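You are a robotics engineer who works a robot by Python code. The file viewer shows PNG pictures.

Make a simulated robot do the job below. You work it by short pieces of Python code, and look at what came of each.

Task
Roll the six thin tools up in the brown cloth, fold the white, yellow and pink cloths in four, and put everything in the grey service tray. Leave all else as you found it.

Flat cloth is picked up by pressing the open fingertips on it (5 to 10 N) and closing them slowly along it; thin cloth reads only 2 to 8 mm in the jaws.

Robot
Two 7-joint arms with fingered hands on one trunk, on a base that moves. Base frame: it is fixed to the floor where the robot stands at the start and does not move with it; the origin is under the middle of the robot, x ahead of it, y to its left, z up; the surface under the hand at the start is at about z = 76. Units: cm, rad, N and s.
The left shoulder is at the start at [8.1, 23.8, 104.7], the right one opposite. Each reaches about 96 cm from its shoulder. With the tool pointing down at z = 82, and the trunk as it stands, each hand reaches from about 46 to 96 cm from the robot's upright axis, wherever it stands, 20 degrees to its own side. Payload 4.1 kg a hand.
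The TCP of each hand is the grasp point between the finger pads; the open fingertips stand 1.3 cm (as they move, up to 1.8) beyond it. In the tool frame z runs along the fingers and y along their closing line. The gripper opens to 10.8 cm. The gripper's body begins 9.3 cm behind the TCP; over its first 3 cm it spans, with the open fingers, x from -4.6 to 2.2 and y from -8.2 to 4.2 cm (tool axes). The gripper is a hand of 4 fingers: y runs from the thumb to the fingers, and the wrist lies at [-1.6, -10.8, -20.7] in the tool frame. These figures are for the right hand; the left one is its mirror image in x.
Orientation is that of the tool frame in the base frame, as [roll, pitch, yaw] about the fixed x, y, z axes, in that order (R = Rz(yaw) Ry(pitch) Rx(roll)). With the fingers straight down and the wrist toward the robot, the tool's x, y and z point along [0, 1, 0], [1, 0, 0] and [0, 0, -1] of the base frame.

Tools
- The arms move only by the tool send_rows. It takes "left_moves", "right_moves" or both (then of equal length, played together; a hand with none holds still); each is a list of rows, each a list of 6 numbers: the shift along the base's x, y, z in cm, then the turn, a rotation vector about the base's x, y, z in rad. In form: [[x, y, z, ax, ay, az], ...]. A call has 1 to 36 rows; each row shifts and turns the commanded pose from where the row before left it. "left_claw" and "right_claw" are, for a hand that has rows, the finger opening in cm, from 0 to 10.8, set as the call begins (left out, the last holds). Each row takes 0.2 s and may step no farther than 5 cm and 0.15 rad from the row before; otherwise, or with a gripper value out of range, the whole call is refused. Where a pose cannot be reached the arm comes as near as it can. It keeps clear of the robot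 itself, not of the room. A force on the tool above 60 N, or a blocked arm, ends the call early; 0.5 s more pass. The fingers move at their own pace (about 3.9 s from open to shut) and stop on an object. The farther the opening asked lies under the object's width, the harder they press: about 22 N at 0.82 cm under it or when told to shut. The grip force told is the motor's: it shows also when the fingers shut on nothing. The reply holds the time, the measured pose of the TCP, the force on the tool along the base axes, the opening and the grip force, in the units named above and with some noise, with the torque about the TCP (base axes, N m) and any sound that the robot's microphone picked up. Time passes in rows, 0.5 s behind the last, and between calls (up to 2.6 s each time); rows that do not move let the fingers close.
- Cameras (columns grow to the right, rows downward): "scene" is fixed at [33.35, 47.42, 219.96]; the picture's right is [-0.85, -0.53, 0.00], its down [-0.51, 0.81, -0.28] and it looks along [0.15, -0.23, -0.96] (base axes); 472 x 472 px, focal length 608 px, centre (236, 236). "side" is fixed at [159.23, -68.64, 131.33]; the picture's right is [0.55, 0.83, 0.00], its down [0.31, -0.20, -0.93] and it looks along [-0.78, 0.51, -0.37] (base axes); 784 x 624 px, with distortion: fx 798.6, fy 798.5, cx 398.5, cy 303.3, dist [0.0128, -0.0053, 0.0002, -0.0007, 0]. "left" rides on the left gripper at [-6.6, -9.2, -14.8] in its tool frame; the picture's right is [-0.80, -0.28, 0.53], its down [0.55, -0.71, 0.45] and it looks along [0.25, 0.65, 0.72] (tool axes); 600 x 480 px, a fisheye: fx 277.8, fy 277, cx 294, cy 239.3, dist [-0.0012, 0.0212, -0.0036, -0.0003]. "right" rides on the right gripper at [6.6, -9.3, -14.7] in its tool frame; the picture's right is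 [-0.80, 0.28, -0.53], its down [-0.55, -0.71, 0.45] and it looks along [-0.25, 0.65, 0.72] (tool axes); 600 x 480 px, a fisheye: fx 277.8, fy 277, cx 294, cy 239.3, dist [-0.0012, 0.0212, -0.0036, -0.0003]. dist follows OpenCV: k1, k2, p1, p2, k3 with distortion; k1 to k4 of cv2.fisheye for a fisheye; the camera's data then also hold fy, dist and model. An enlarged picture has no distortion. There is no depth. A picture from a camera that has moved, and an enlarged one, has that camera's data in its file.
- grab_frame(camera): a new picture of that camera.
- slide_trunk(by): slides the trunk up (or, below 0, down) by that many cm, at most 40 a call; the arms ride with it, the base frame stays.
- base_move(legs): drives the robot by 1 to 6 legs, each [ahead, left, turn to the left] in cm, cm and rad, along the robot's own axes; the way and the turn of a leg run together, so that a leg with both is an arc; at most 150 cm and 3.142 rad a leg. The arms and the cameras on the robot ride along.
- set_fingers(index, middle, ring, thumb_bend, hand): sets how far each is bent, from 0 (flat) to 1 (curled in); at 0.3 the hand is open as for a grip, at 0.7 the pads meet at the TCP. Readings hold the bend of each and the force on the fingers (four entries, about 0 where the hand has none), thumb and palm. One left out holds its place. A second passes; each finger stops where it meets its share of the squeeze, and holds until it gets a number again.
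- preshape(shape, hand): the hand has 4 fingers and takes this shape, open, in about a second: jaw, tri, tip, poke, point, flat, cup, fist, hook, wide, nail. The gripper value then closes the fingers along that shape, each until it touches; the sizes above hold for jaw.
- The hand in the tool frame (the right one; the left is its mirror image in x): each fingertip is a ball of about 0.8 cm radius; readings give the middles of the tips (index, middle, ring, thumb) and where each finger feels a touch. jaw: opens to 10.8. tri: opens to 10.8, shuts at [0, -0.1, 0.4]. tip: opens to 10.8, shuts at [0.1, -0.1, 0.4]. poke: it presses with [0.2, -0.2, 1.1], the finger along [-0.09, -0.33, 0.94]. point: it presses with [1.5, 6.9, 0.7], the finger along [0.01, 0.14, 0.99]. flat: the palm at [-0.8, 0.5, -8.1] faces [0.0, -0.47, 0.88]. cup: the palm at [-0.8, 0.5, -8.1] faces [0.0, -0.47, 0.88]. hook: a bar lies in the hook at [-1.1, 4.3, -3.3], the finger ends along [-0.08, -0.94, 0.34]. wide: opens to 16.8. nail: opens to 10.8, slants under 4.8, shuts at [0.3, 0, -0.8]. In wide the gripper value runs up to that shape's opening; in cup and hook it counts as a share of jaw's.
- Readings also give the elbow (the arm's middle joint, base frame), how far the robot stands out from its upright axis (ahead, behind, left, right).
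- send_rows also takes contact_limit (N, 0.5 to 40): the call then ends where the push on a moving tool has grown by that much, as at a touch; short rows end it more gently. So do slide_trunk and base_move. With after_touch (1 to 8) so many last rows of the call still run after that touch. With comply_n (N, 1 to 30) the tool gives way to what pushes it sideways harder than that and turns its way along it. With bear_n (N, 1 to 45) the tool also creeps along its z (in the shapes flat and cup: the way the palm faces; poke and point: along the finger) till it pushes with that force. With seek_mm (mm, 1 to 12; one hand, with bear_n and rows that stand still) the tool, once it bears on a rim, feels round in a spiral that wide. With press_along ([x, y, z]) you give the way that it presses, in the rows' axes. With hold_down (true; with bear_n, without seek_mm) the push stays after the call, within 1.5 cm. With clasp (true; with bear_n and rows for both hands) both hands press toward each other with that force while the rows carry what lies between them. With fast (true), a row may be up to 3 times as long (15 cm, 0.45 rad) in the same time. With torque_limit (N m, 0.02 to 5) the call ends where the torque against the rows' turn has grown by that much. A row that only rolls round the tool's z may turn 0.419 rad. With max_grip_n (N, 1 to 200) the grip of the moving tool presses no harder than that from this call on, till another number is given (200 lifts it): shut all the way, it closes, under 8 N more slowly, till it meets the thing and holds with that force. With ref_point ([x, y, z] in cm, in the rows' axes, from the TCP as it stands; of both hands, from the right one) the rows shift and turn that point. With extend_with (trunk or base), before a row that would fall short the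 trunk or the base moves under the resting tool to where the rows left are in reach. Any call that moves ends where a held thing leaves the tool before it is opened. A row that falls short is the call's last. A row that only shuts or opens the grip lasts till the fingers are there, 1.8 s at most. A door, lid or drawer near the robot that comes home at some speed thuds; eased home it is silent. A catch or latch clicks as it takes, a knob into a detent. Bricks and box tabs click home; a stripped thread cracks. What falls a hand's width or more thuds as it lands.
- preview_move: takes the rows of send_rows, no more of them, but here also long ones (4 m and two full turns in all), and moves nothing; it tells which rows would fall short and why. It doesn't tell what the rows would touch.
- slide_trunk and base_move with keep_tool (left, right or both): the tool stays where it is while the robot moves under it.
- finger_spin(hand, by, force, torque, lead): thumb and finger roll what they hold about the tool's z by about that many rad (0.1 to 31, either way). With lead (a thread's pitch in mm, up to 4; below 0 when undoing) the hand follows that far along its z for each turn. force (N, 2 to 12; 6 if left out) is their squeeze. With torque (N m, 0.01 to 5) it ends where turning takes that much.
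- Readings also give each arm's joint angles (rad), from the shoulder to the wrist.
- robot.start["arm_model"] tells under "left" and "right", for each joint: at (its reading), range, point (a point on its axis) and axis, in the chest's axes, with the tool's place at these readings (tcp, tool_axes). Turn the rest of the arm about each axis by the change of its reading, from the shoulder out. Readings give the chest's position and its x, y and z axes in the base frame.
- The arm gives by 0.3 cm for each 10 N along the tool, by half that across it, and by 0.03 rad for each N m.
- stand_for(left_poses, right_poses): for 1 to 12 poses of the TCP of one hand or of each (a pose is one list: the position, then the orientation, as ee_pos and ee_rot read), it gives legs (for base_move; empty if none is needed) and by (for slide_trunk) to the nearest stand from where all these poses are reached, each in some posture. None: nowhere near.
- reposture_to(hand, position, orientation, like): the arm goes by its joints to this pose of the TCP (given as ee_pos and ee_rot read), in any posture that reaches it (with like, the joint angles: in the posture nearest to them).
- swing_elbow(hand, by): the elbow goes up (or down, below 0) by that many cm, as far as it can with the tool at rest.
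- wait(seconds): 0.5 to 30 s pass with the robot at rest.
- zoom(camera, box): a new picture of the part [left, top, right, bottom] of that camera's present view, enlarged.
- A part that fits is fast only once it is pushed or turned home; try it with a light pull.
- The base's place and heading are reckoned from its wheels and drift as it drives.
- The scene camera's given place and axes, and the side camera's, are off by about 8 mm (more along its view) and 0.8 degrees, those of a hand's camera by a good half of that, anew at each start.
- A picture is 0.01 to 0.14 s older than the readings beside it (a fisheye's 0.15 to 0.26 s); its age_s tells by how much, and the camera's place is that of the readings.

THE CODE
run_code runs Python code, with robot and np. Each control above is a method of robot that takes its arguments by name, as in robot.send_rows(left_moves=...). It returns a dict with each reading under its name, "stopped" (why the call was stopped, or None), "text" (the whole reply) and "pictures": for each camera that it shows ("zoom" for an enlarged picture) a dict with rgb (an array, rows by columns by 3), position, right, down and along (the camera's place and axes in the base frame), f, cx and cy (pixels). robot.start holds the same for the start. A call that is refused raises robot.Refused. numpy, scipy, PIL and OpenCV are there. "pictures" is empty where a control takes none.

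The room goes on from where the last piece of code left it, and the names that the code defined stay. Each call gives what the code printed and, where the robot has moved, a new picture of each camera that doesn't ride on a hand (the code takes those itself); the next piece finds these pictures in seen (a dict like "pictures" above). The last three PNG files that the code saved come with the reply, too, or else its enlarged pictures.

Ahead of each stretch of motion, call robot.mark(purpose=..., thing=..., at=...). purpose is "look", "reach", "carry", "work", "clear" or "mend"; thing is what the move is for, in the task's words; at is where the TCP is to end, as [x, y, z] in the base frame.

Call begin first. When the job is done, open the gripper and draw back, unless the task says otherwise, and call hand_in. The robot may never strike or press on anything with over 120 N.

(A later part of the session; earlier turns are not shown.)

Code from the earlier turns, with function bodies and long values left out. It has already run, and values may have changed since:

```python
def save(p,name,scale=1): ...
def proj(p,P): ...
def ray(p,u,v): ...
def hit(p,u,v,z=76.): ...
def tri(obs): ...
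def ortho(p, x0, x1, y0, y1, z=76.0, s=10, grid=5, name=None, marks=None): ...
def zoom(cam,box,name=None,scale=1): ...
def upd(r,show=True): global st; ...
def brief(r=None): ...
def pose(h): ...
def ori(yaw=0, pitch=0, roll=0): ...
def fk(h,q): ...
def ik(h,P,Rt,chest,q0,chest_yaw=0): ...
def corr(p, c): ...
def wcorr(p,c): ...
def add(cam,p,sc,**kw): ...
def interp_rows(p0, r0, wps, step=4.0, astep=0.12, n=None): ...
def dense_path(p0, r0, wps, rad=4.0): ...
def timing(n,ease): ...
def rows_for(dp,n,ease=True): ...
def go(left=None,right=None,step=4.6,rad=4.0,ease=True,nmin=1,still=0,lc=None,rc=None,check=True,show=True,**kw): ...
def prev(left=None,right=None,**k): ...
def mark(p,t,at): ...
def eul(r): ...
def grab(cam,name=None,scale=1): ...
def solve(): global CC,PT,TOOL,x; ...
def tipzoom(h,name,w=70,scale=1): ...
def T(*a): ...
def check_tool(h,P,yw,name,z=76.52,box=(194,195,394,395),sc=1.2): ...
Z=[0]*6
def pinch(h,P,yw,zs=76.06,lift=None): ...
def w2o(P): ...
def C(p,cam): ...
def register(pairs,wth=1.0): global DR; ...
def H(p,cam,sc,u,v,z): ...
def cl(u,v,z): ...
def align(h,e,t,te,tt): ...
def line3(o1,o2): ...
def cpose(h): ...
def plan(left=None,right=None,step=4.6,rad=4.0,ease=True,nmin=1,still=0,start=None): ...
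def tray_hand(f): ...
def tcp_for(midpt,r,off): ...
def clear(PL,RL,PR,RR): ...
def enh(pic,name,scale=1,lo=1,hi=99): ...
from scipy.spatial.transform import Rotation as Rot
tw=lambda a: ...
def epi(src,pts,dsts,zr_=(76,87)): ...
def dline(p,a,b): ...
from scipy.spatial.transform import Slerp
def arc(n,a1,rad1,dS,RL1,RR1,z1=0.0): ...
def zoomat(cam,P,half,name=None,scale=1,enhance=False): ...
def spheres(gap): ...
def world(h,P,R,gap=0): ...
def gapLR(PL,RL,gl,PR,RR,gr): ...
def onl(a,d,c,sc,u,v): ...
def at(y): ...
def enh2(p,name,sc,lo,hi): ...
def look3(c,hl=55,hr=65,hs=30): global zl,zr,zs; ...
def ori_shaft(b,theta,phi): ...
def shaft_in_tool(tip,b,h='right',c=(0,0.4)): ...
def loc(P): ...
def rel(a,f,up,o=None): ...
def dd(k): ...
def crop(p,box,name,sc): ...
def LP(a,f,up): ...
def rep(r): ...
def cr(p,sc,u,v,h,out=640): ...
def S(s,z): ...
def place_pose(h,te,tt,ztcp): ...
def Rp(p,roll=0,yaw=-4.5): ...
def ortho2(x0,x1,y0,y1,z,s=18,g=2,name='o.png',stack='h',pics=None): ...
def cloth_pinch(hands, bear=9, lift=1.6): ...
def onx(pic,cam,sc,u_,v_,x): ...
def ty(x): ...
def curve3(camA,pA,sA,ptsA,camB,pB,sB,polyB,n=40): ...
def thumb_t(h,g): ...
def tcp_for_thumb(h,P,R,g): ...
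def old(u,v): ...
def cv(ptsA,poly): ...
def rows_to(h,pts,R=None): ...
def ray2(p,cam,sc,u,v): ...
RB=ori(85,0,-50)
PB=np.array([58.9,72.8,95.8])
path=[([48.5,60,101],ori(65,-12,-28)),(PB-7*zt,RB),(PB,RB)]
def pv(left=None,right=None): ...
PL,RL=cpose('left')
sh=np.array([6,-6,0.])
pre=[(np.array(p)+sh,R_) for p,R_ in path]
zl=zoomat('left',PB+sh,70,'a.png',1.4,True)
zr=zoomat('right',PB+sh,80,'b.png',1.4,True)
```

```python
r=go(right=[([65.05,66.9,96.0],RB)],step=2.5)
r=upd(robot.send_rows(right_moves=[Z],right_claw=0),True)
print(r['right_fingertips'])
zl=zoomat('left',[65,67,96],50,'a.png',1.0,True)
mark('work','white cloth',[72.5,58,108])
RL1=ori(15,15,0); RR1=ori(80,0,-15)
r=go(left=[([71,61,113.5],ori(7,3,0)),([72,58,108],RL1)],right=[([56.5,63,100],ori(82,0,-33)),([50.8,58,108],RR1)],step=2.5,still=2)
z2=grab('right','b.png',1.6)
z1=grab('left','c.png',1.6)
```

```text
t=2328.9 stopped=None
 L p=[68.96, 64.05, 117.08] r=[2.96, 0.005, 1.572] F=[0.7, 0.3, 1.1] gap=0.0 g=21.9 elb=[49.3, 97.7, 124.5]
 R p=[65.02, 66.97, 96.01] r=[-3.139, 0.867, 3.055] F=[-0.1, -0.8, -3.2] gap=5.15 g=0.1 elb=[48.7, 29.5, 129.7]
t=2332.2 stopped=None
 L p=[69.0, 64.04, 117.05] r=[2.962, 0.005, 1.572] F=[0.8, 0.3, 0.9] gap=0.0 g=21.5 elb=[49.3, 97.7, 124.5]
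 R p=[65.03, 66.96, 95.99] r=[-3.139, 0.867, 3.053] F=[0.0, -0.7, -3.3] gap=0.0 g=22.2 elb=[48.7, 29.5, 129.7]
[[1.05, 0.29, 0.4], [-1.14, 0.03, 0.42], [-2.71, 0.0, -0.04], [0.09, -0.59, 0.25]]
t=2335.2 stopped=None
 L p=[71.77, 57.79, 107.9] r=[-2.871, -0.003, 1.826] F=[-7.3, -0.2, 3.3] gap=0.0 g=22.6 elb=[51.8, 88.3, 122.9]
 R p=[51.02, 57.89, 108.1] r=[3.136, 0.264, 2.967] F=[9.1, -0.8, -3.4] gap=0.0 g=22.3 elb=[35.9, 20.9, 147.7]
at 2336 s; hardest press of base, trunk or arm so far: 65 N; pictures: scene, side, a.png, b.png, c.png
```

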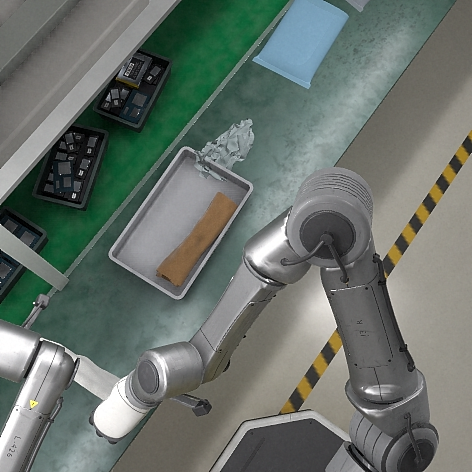

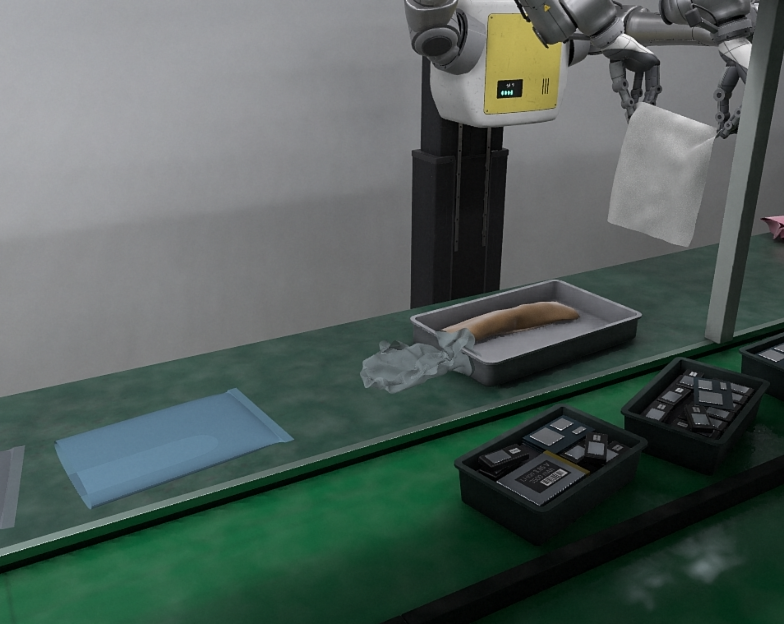

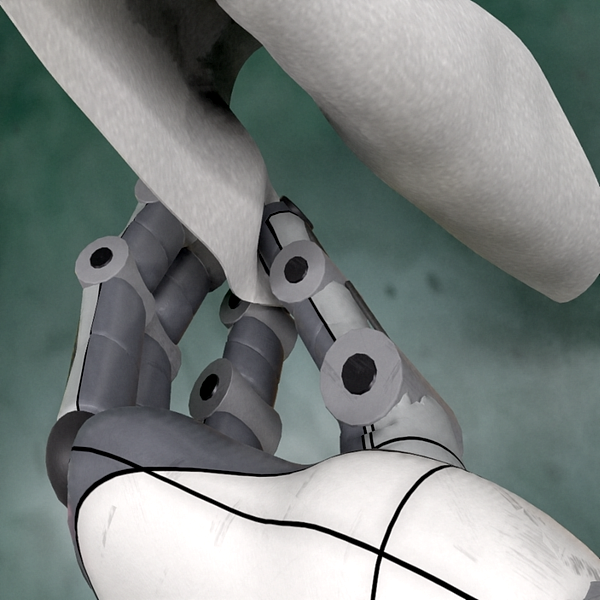

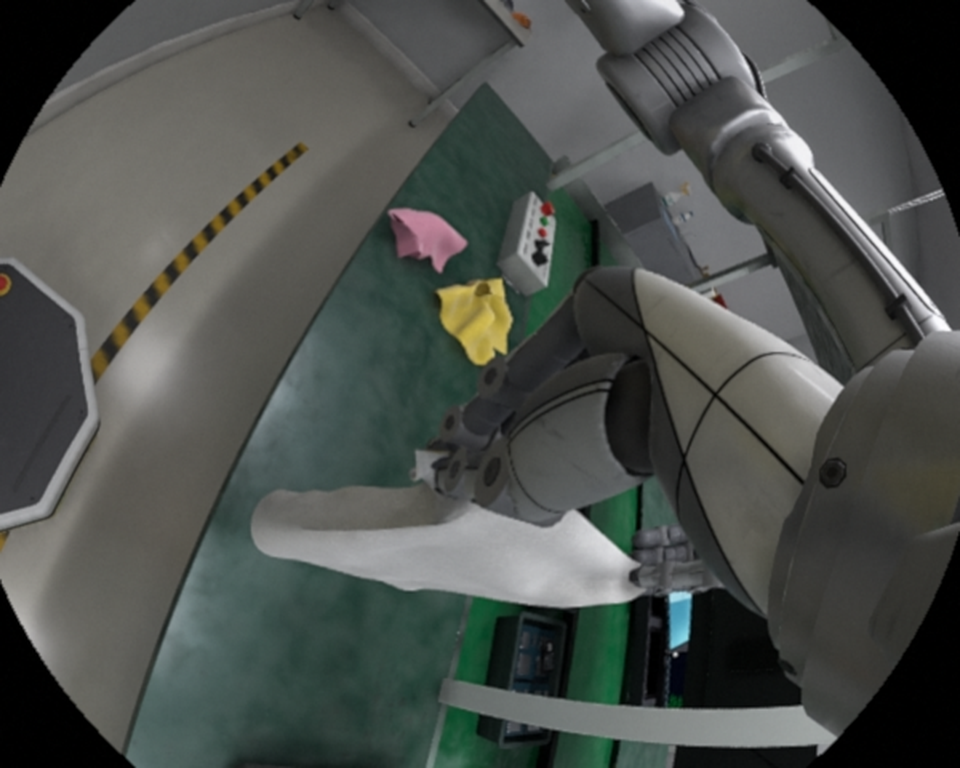

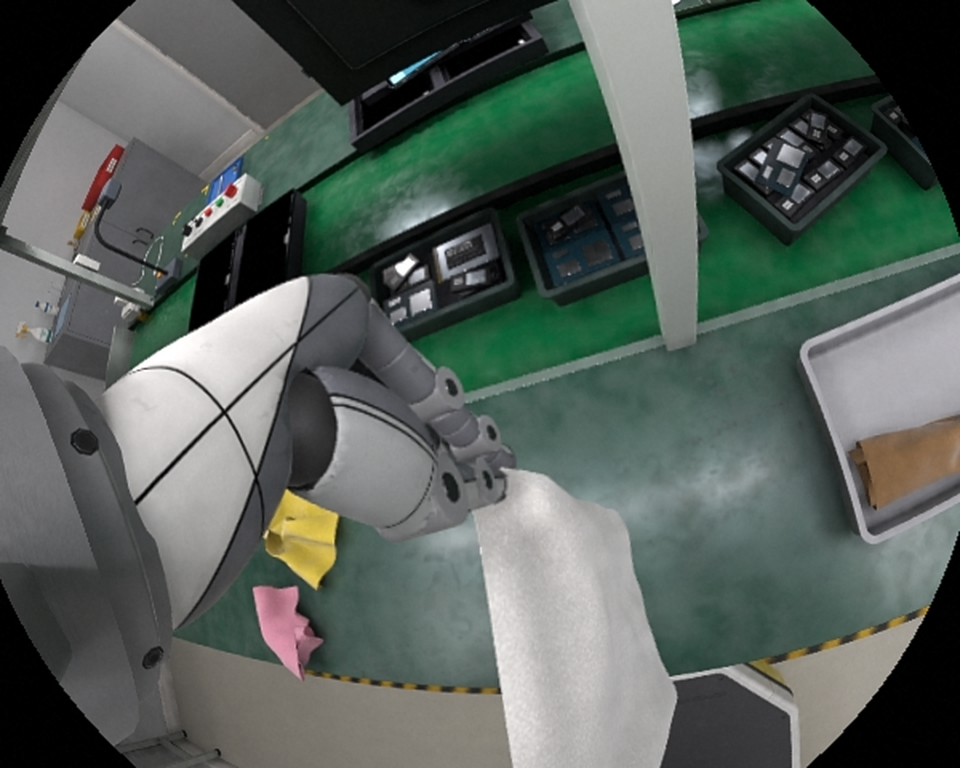

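```python
z3=zoom('side',[590,90,760,260],'a.png',1.3)
z2=zoomat('right',[56,58,92],110,'b.png',1.6,True)
z1=zoomat('left',[64,57,92],130,'c.png',1.6,True)
```

```text
at 2337 s; hardest press of base, trunk or arm so far: 65 N; pictures: a.png, b.png, c.png
```

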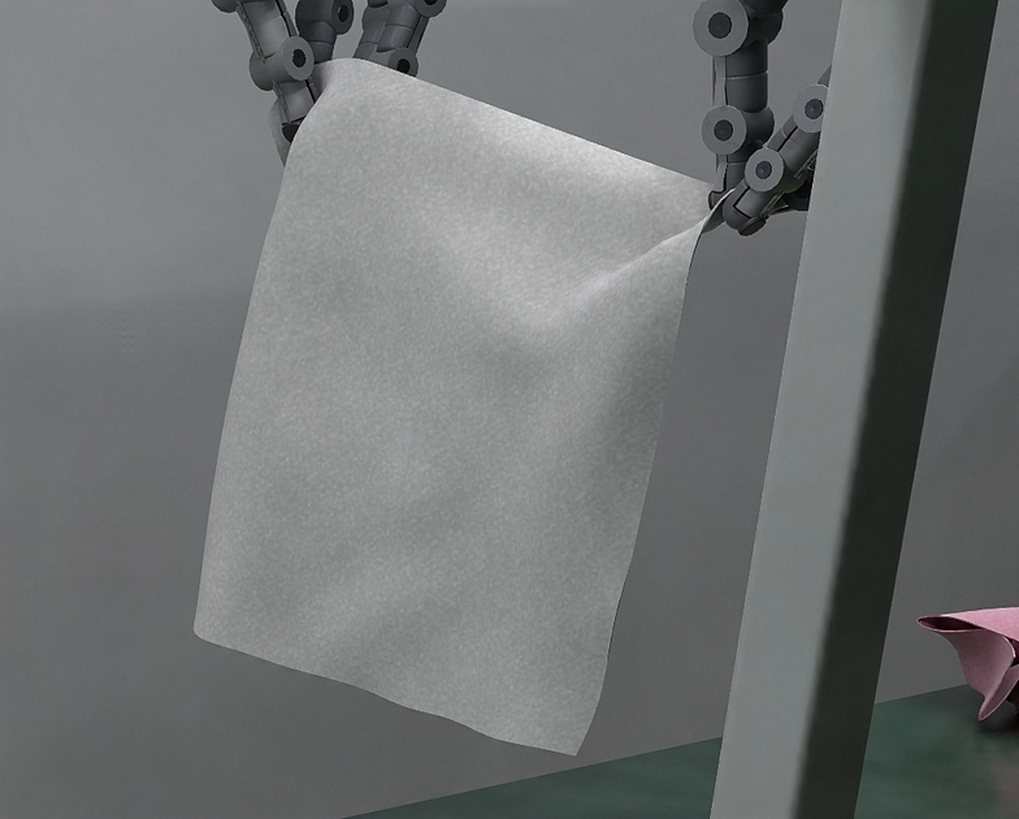

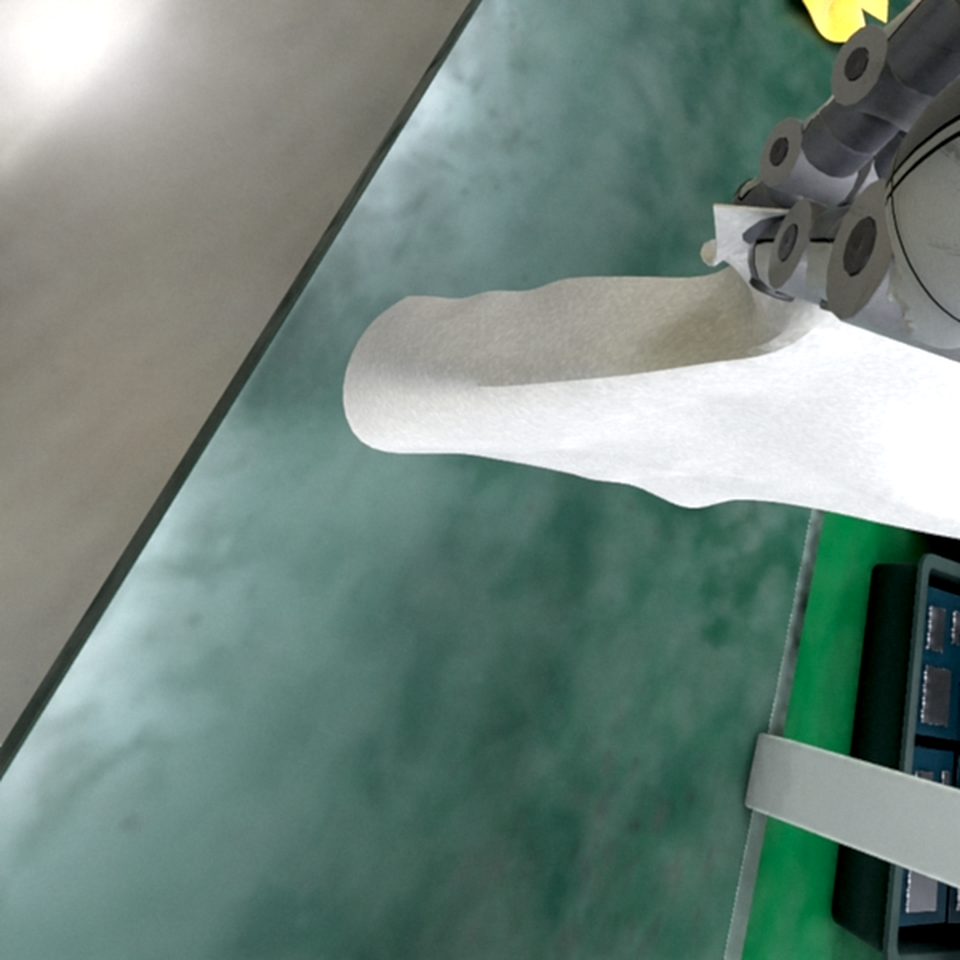

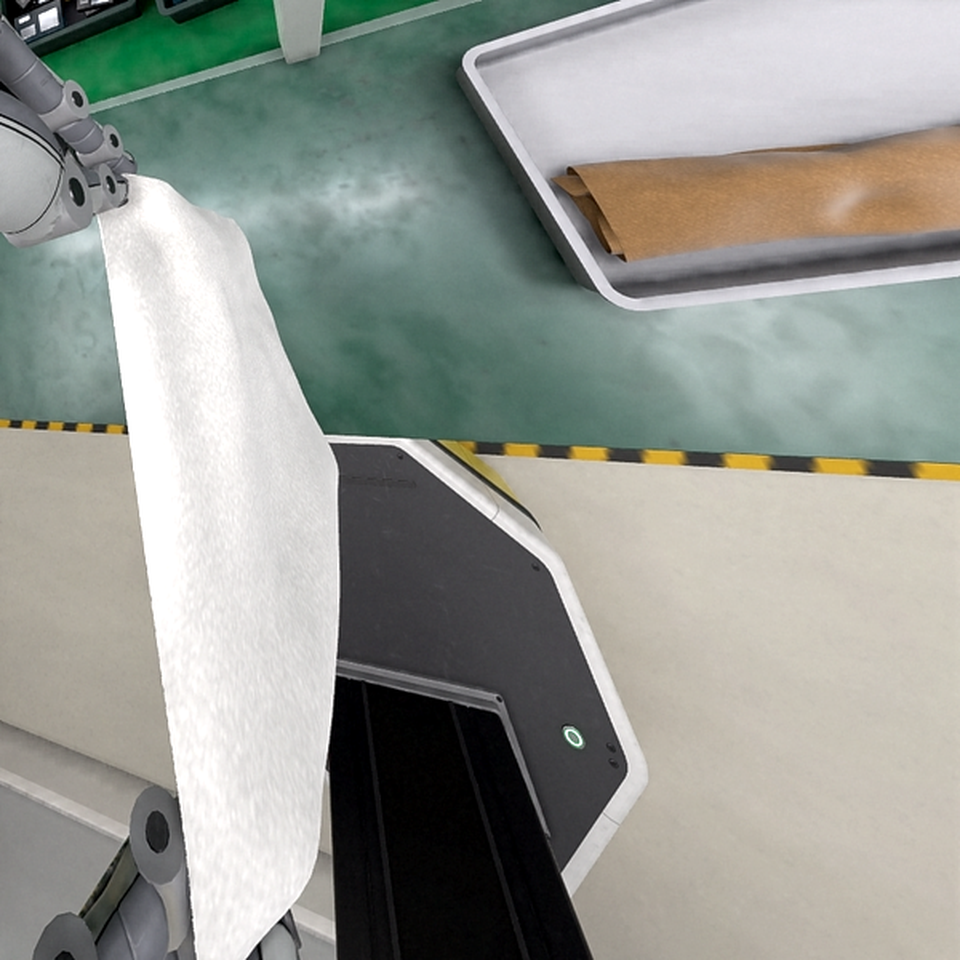

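```python
print('D',T(('right',z2,1.6,405,297),('side',z3,1.3,215,625)))
print('curl',T(('right',z2,1.6,350,425),('side',z3,1.3,197,632)))
print('A',T(('right',z2,1.6,690,507),('side',z3,1.3,576,754)), T(('left',z1,1.6,235,220),('side',z3,1.3,576,754)))
for (ly,lp,lr) in [(15,15,0),(10,30,0),(0,35,-10)]:
  for (ry,rp,rr) in [(80,0,10),(80,-15,15),(80,-25,25),(70,-15,20),(70,-30,30),(60,-20,25)]:
    a=([71.5,58,108],ori(ly,lp,lr)); b=([51.2,58,108],ori(ry,rp,rr))
    g=gapLR(np.array(a[0],float),a[1],0,np.array(b[0],float),b[1],0)
    print((ly,lp,lr),(ry,rp,rr),g,pv([a],[b])[:110] if g[0]>1 else '')
```

```text
D (array([49.85, 58.2 , 86.51]), array([1.16, 1.16]))
curl (array([50.86, 54.39, 86.62]), array([0.01, 0.01]))
A (array([68.42, 55.96, 85.42]), array([0.7, 0.7])) (array([69.07, 55.81, 85.97]), array([0.15, 0.15]))
(15, 15, 0) (80, 0, 10) (6.7, 14, 13) every row is in reach
(15, 15, 0) (80, -15, 15) (8.3, 15, 13) every row is in reach
(15, 15, 0) (80, -25, 25) (7.8, 15, 13) every row is in reach
(15, 15, 0) (70, -15, 20) (9.0, 15, 13) every row is in reach
(15, 15, 0) (70, -30, 30) (9.2, 7, 11) every row is in reach
(15, 15, 0) (60, -20, 25) (9.7, 7, 11) every row is in reach
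(10, 30, 0) (80, 0, 10) (11.4, 15, 14) every row is in reach
(10, 30, 0) (80, -15, 15) (11.8, 7, 11) every row is in reach
(10, 30, 0) (80, -25, 25) (10.7, 6, 11) every row is in reach
(10, 30, 0) (70, -15, 20) (11.2, 7, 11) every row is in reach
(10, 30, 0) (70, -30, 30) (10.6, 6, 11) every row is in reach
(10, 30, 0) (60, -20, 25) (11.2, 6, 11) every row is in reach
(0, 35, -10) (80, 0, 10) (12.5, 6, 11) every row is in reach
(0, 35, -10) (80, -15, 15) (12.1, 6, 11) every row is in reach
(0, 35, -10) (80, -25, 25) (10.9, 6, 11) every row is in reach
(0, 35, -10) (70, -15, 20) (11.4, 6, 11) every row is in reach
(0, 35, -10) (70, -30, 30) (10.9, 6, 11) every row is in reach
(0, 35, -10) (60, -20, 25) (11.5, 6, 11) every row is in reach
at 2337 s; hardest press of base, trunk or arm so far: 65 N; pictures: scene, side
```

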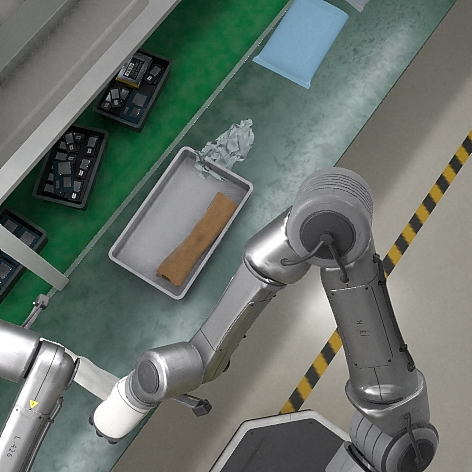

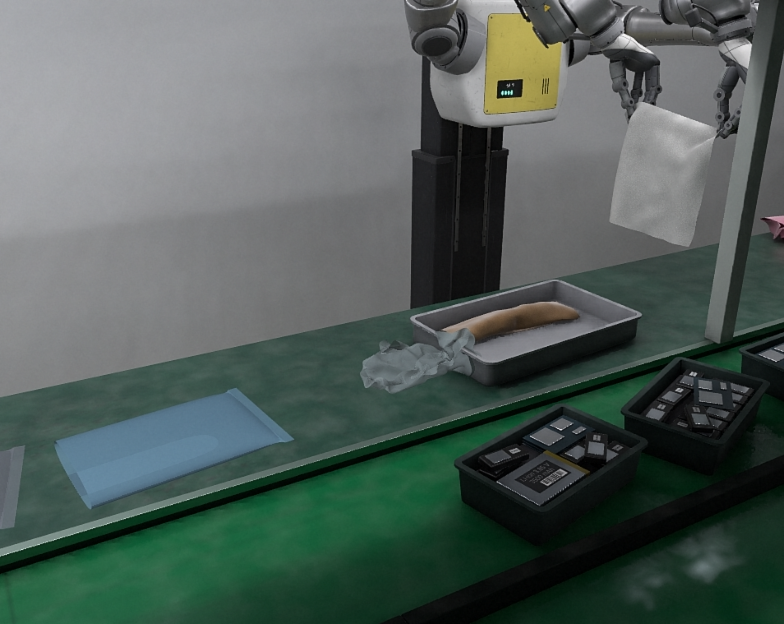

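```python
RL2=ori(10,28,0); RR2=ori(80,-10,20)
mark('work','white cloth',[70.8,52,100])
r=go(left=[([70.6,52,100],RL2)],right=[([50.2,52,100],RR2)],step=2.0,still=3)
z3=zoomat('side',[60,52,90],90,'a.png',1.2)
z2=grab('right','b.png',1.6)
z1=grab('left','c.png',1.6)
```

```text
t=2341.1 stopped=None
 L p=[70.88, 52.15, 100.05] r=[-2.663, 0.0, 1.749] F=[0.8, -1.1, 1.2] gap=0.0 g=21.7 elb=[52.0, 82.8, 118.6]
 R p=[50.03, 52.02, 99.93] r=[2.956, -0.34, 3.036] F=[1.9, -3.2, -0.8] gap=0.0 g=22.1 elb=[39.9, 19.1, 141.5]
at 2341 s; hardest press of base, trunk or arm so far: 65 N; pictures: scene, side, a.png, b.png, c.png
```

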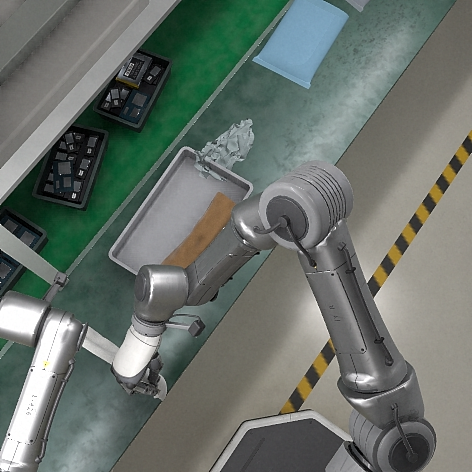

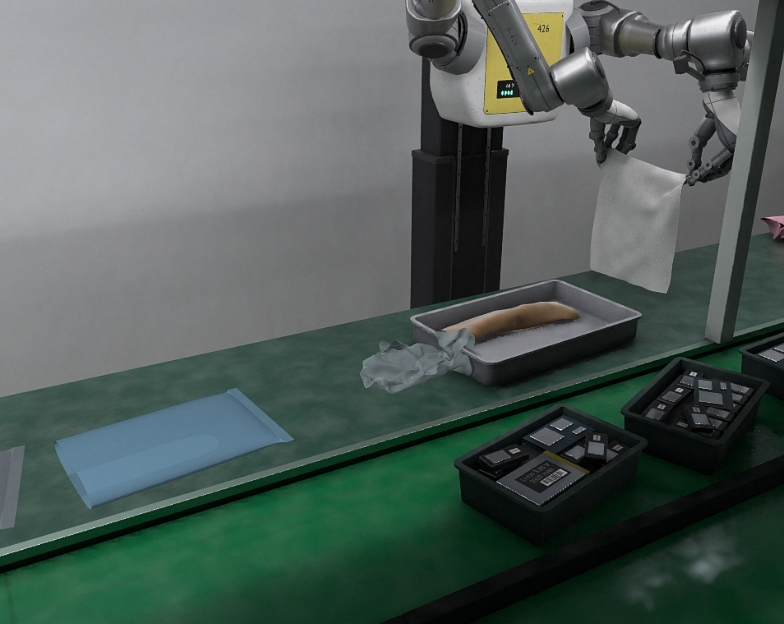

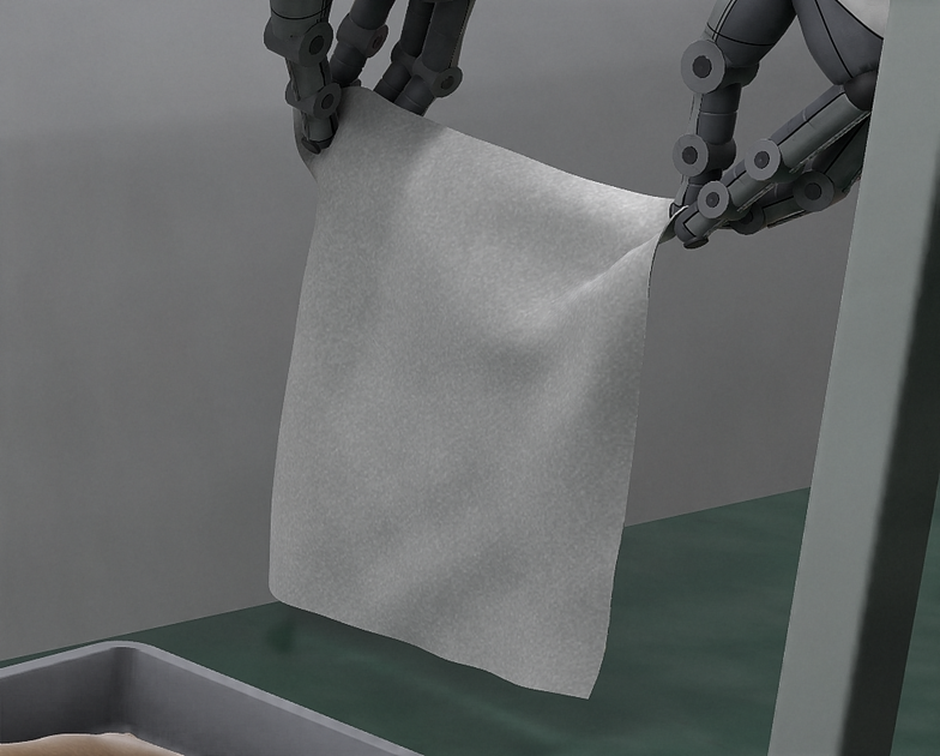

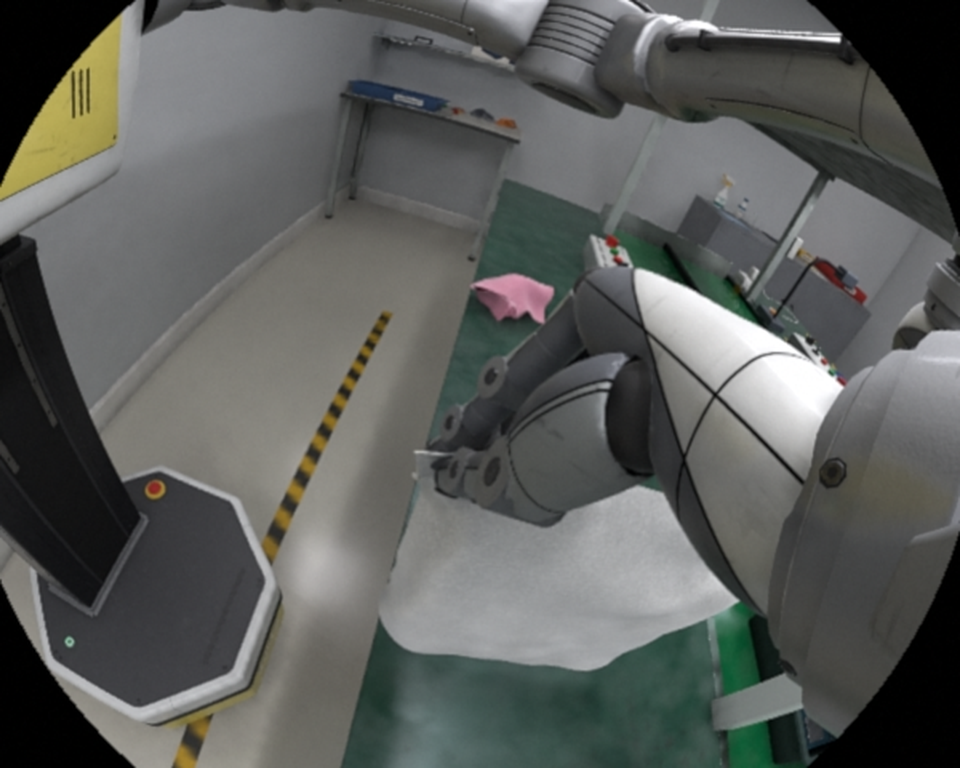

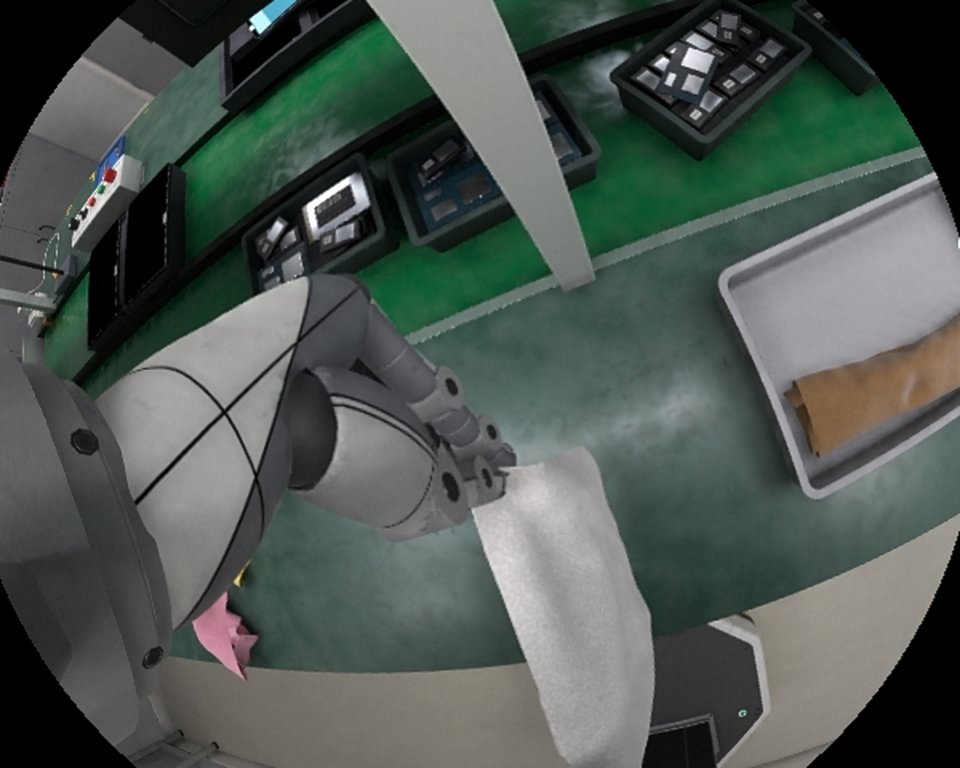

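```python
xl,xr=69.9,49.2
way=[(54.5,98.3),(59.5,95.5),(66.5,89.5),(73,85)]
mark('work','white cloth',[xl,73,85])
r=go(left=[([xl+0.04*(y-55),y,z],RL2) for y,z in way],right=[([xr+0.04*(y-55),y,z],RR2) for y,z in way],step=2.0,still=1)
z3=zoomat('side',[60,62,82],80,'a.png',1.2)
z2=grab('right','b.png',1.6)
z1=grab('left','c.png',1.6)
```

```text
t=2345.6 stopped=None
 L p=[70.58, 73.01, 85.0] r=[-2.646, -0.001, 1.75] F=[0.1, -1.3, -0.7] gap=0.0 g=22.1 elb=[46.8, 99.8, 110.7]
 R p=[49.83, 72.97, 85.03] r=[2.958, -0.34, 3.027] F=[3.2, -3.2, -0.1] gap=0.0 g=22.3 elb=[49.7, 30.7, 122.3]
at 2346 s; hardest press of base, trunk or arm so far: 65 N; pictures: scene, side, a.png, b.png, c.png
```

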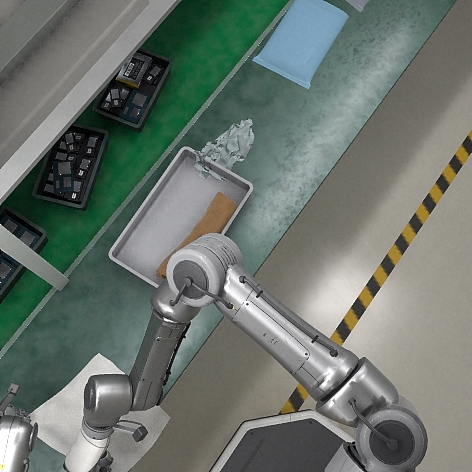

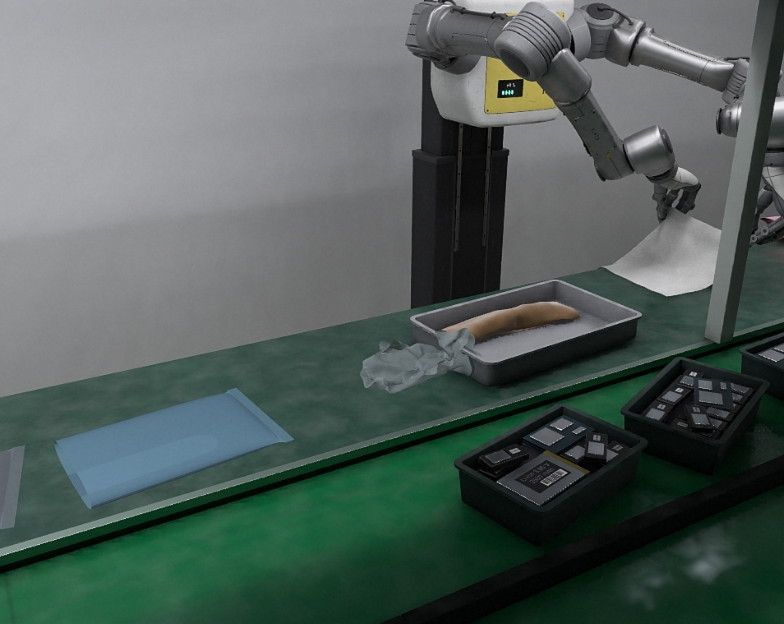

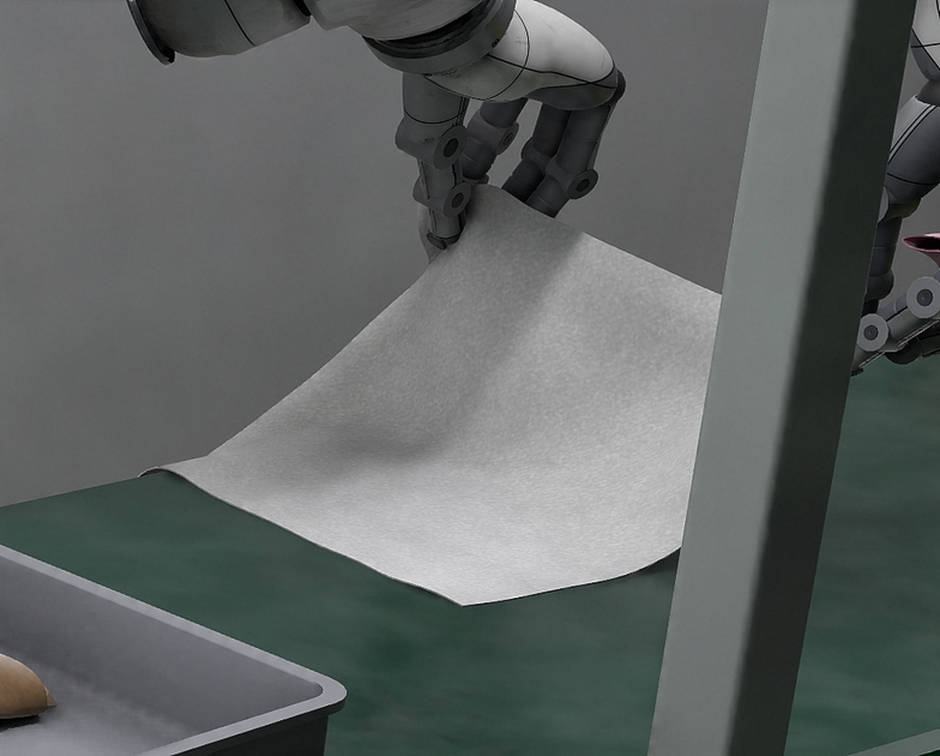

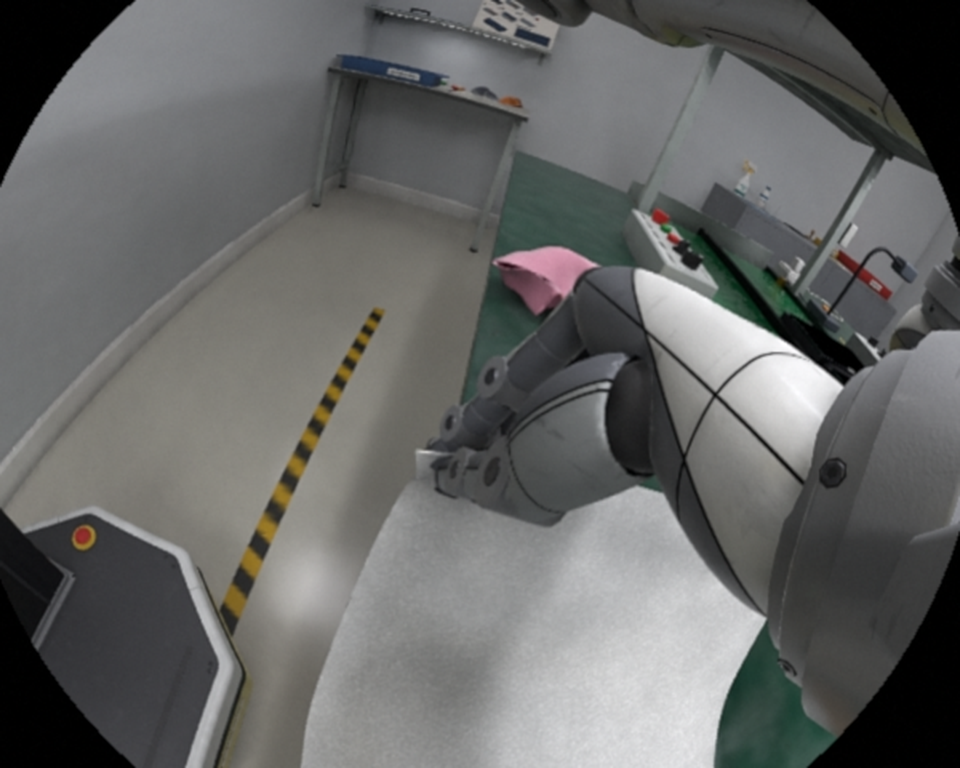

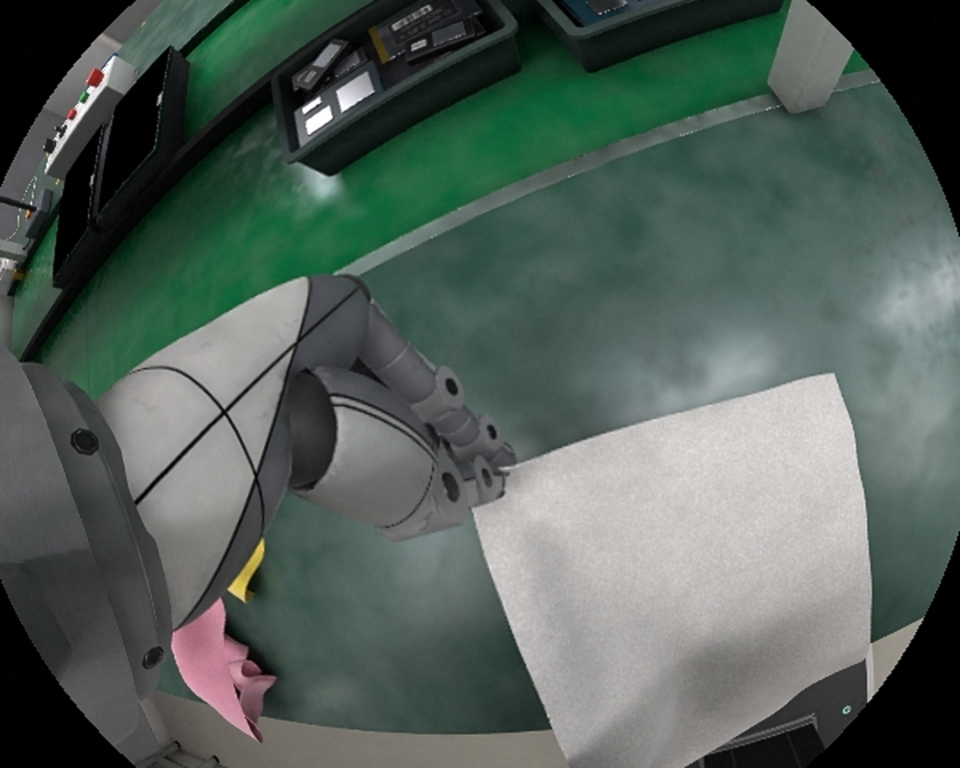

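```python
ps=grab('scene')
ortho(C(ps,'scene'),42,78,45,75,76.2,24,2,'a.png')
ortho(C(z1,'left'),42,78,45,75,76.2,24,2,'b.png')
print(H(z1,'left',1.6,835,373,76.25),H(z1,'left',1.6,866,655,76.2), H(z3,'side',1.2,463,604,76.25), H(z3,'side',1.2,140,476,76))
```

```text
[67.72326578 53.27784017 76.25      ] [48.70049117 55.71144903 76.2       ] [67.87939574 53.14640458 76.25      ] [49.2927473  54.06423949 76.        ]
at 2346 s; hardest press of base, trunk or arm so far: 65 N; pictures: a.png, b.png
```

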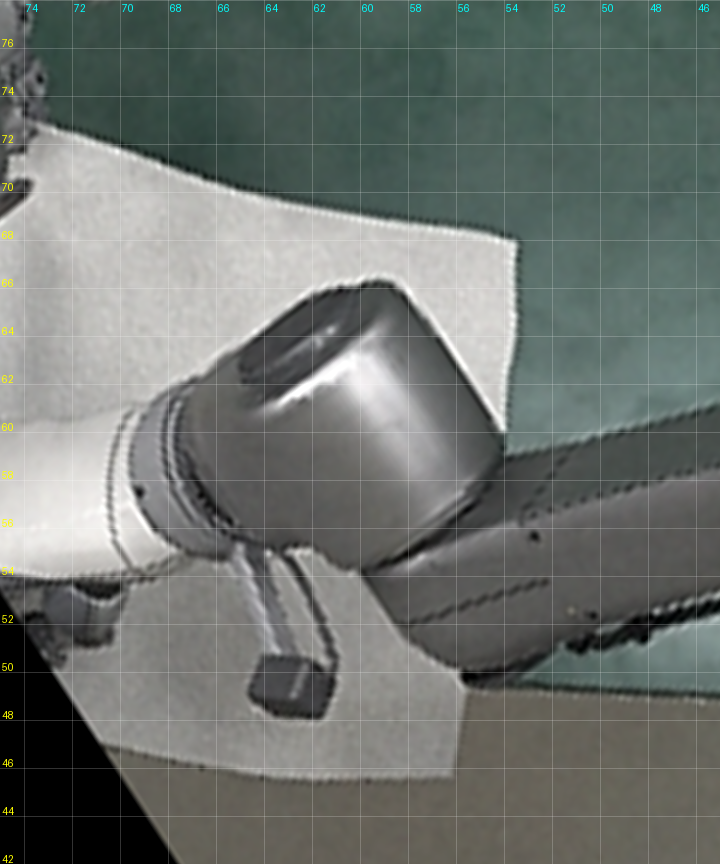

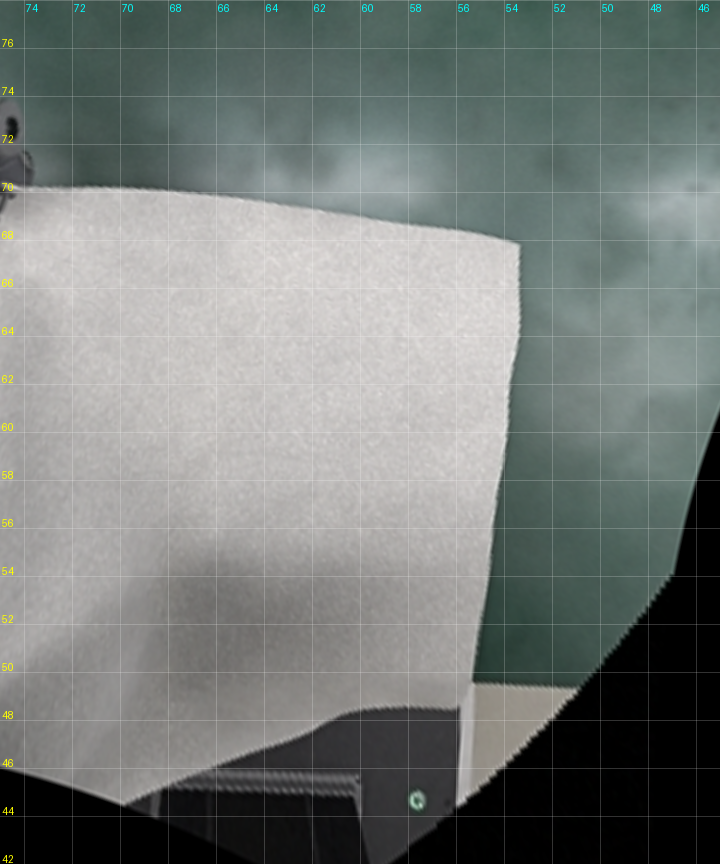

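```python
PLf=np.array([66.9,55.3,78.6]); PRf=np.array([46.5,58.0,78.0])
def parts(h,P,R,g=0):
    a,ra=world(h,np.array(P,float),R,g); return a,ra
for lo in [(30,5,30),(35,0,30),(25,10,30),(40,0,20),(20,10,20)]:
  for ro in [(83,-30,15),(75,-30,10)]:
    Rl,Rr=ori(*lo),ori(*ro)
    L=[([69.3,66,85.5],ori(*(0.5*np.array(lo)+0.5*np.array([10,28,0])))),(PLf,Rl)]; Rr_=[([48.6,67,85.5],ori(81,-20,18)),(PRf,Rr)]
    a,ra=parts('left',PLf,Rl); k=(a[:,1]-ra<35)&(a[:,0]+ra>58)
    print(lo,ro,gapLR(PLf,Rl,0,PRf,Rr,0),'low over tray',np.round((a[k,2]-ra[k]).min(),1) if k.any() else None,pv(L,Rr_)[:150])
```

```text
(30, 5, 30) (83, -30, 15) (5.9, 14, 14) low over tray None every row is in reach
(30, 5, 30) (75, -30, 10) (9.5, 14, 14) low over tray None every row is in reach
(35, 0, 30) (83, -30, 15) (4.9, 14, 14) low over tray None every row is in reach
(35, 0, 30) (75, -30, 10) (8.7, 14, 14) low over tray None every row is in reach
(25, 10, 30) (83, -30, 15) (7.1, 14, 14) low over tray None every row is in reach
(25, 10, 30) (75, -30, 10) (10.6, 14, 14) low over tray None every row is in reach
(40, 0, 20) (83, -30, 15) (5.6, 14, 14) low over tray None every row is in reach
(40, 0, 20) (75, -30, 10) (9.0, 14, 14) low over tray None every row is in reach
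(20, 10, 20) (83, -30, 15) (6.8, 15, 14) low over tray None every row is in reach
(20, 10, 20) (75, -30, 10) (10.3, 14, 13) low over tray None every row is in reach
at 2346 s; hardest press of base, trunk or arm so far: 65 N; pictures: scene, side
```

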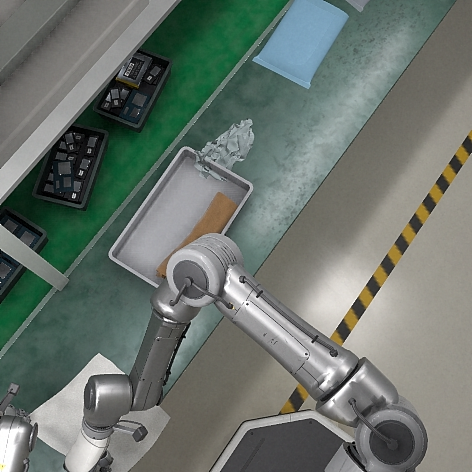

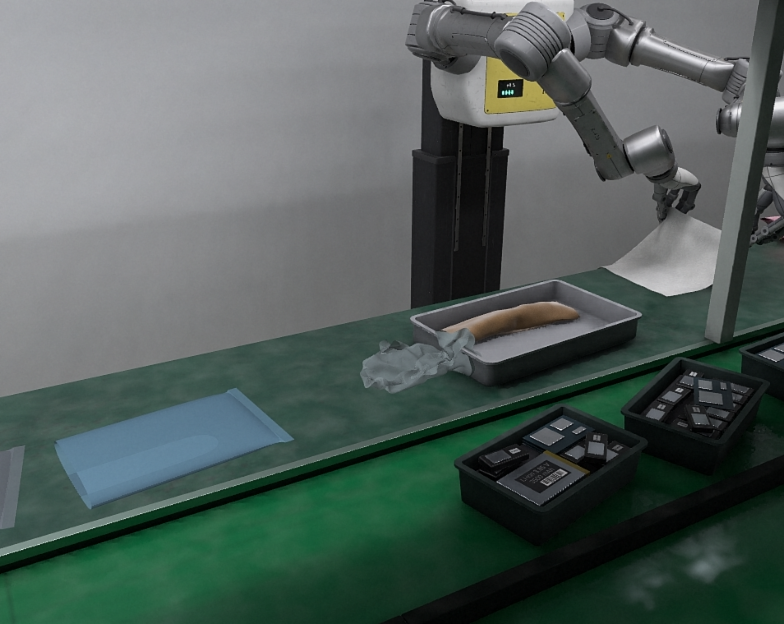

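```python
from scipy.interpolate import PchipInterpolator
def plan2(keys,hands=('left','right'),step=2.0,rstep=0.09,still=0):
    # keys: list of tuples with one (pos,Rot) per hand; played in step
    K=[[cpose(h) for h in hands]]+[[(np.array(p,float),R_) for p,R_ in k] for k in keys]
    s=[0]
    for a,b in zip(K[:-1],K[1:]):
        s.append(s[-1]+max(1e-3,max(max(np.linalg.norm(y[0]-x[0])/step,(y[1]*x[1].inv()).magnitude()/rstep) for x,y in zip(a,b))))
    n=max(2,int(np.ceil(s[-1]*1.18))); u=np.linspace(0,1,n+1)
    v=np.minimum(1,np.minimum(u[1:]+u[:-1],2-u[1:]-u[:-1])/2/0.18+0.15); t=np.r_[0,np.cumsum(v)]; t=t/t[-1]*s[-1]
    out={}
    for i,h in enumerate(hands):
        P=PchipInterpolator(s,np.array([k[i][0] for k in K]))(t); Rr=Slerp(s,Rot.concatenate([k[i][1] for k in K]))(np.clip(t,0,s[-1]))
        out[h+'_moves']=[list(P[j+1]-P[j])+list((Rr[j+1]*Rr[j].inv()).as_rotvec()) for j in range(n)]+[Z]*still
    return out
def go2(keys,hands=('left','right'),step=2.0,rstep=0.09,still=0,lc=None,rc=None,**kw):
    a=plan2(keys,hands,step,rstep,still); n=len(a[hands[0]+'_moves'])
    if n<=36:
        t=robot.preview_move(**a)['text']
        if 'fall short' in t: print('PREVIEW:',t); raise RuntimeError('out of reach')
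    for i in range(0,n,36):
        b={k:v[i:i+36] for k,v in a.items()}
        if lc is not None: b['left_claw']=lc
        if rc is not None: b['right_claw']=rc
        r=upd(robot.send_rows(**b,**kw),True)
        if r['stopped']: break
    return r
RLf=ori(30,5,30); RRf=ori(78,-30,12)
mark('work','white cloth',list(PLf))
r=go2([(([69.0,65.5,85.6],ori(17,20,12)),([48.5,67,85.6],ori(80,-18,17))),
       (([67.6,59.5,83.3],ori(25,11,24)),([47.2,61.8,83.0],ori(79,-26,14))),
       ((PLf+[0,0,0.5],RLf),(PRf+[0,0,0.5],RRf))],step=1.8,still=1)
z3=zoomat('side',[58,58,80],70,'a.png',1.3)
z2=grab('right','b.png',1.6)
z1=grab('left','c.png',1.6)
```

```text
t=2350.2 stopped=None
 L p=[66.94, 55.34, 79.09] r=[-3.045, -0.518, 2.041] F=[0.4, -0.7, 0.4] gap=0.0 g=21.9 elb=[48.7, 72.5, 109.9]
 R p=[46.58, 58.04, 78.5] r=[2.609, -0.189, 3.042] F=[2.3, -3.0, -2.1] gap=0.0 g=22.1 elb=[36.4, 10.6, 106.9]
at 2350 s; hardest press of base, trunk or arm so far: 65 N; pictures: scene, side, a.png, b.png, c.png
```

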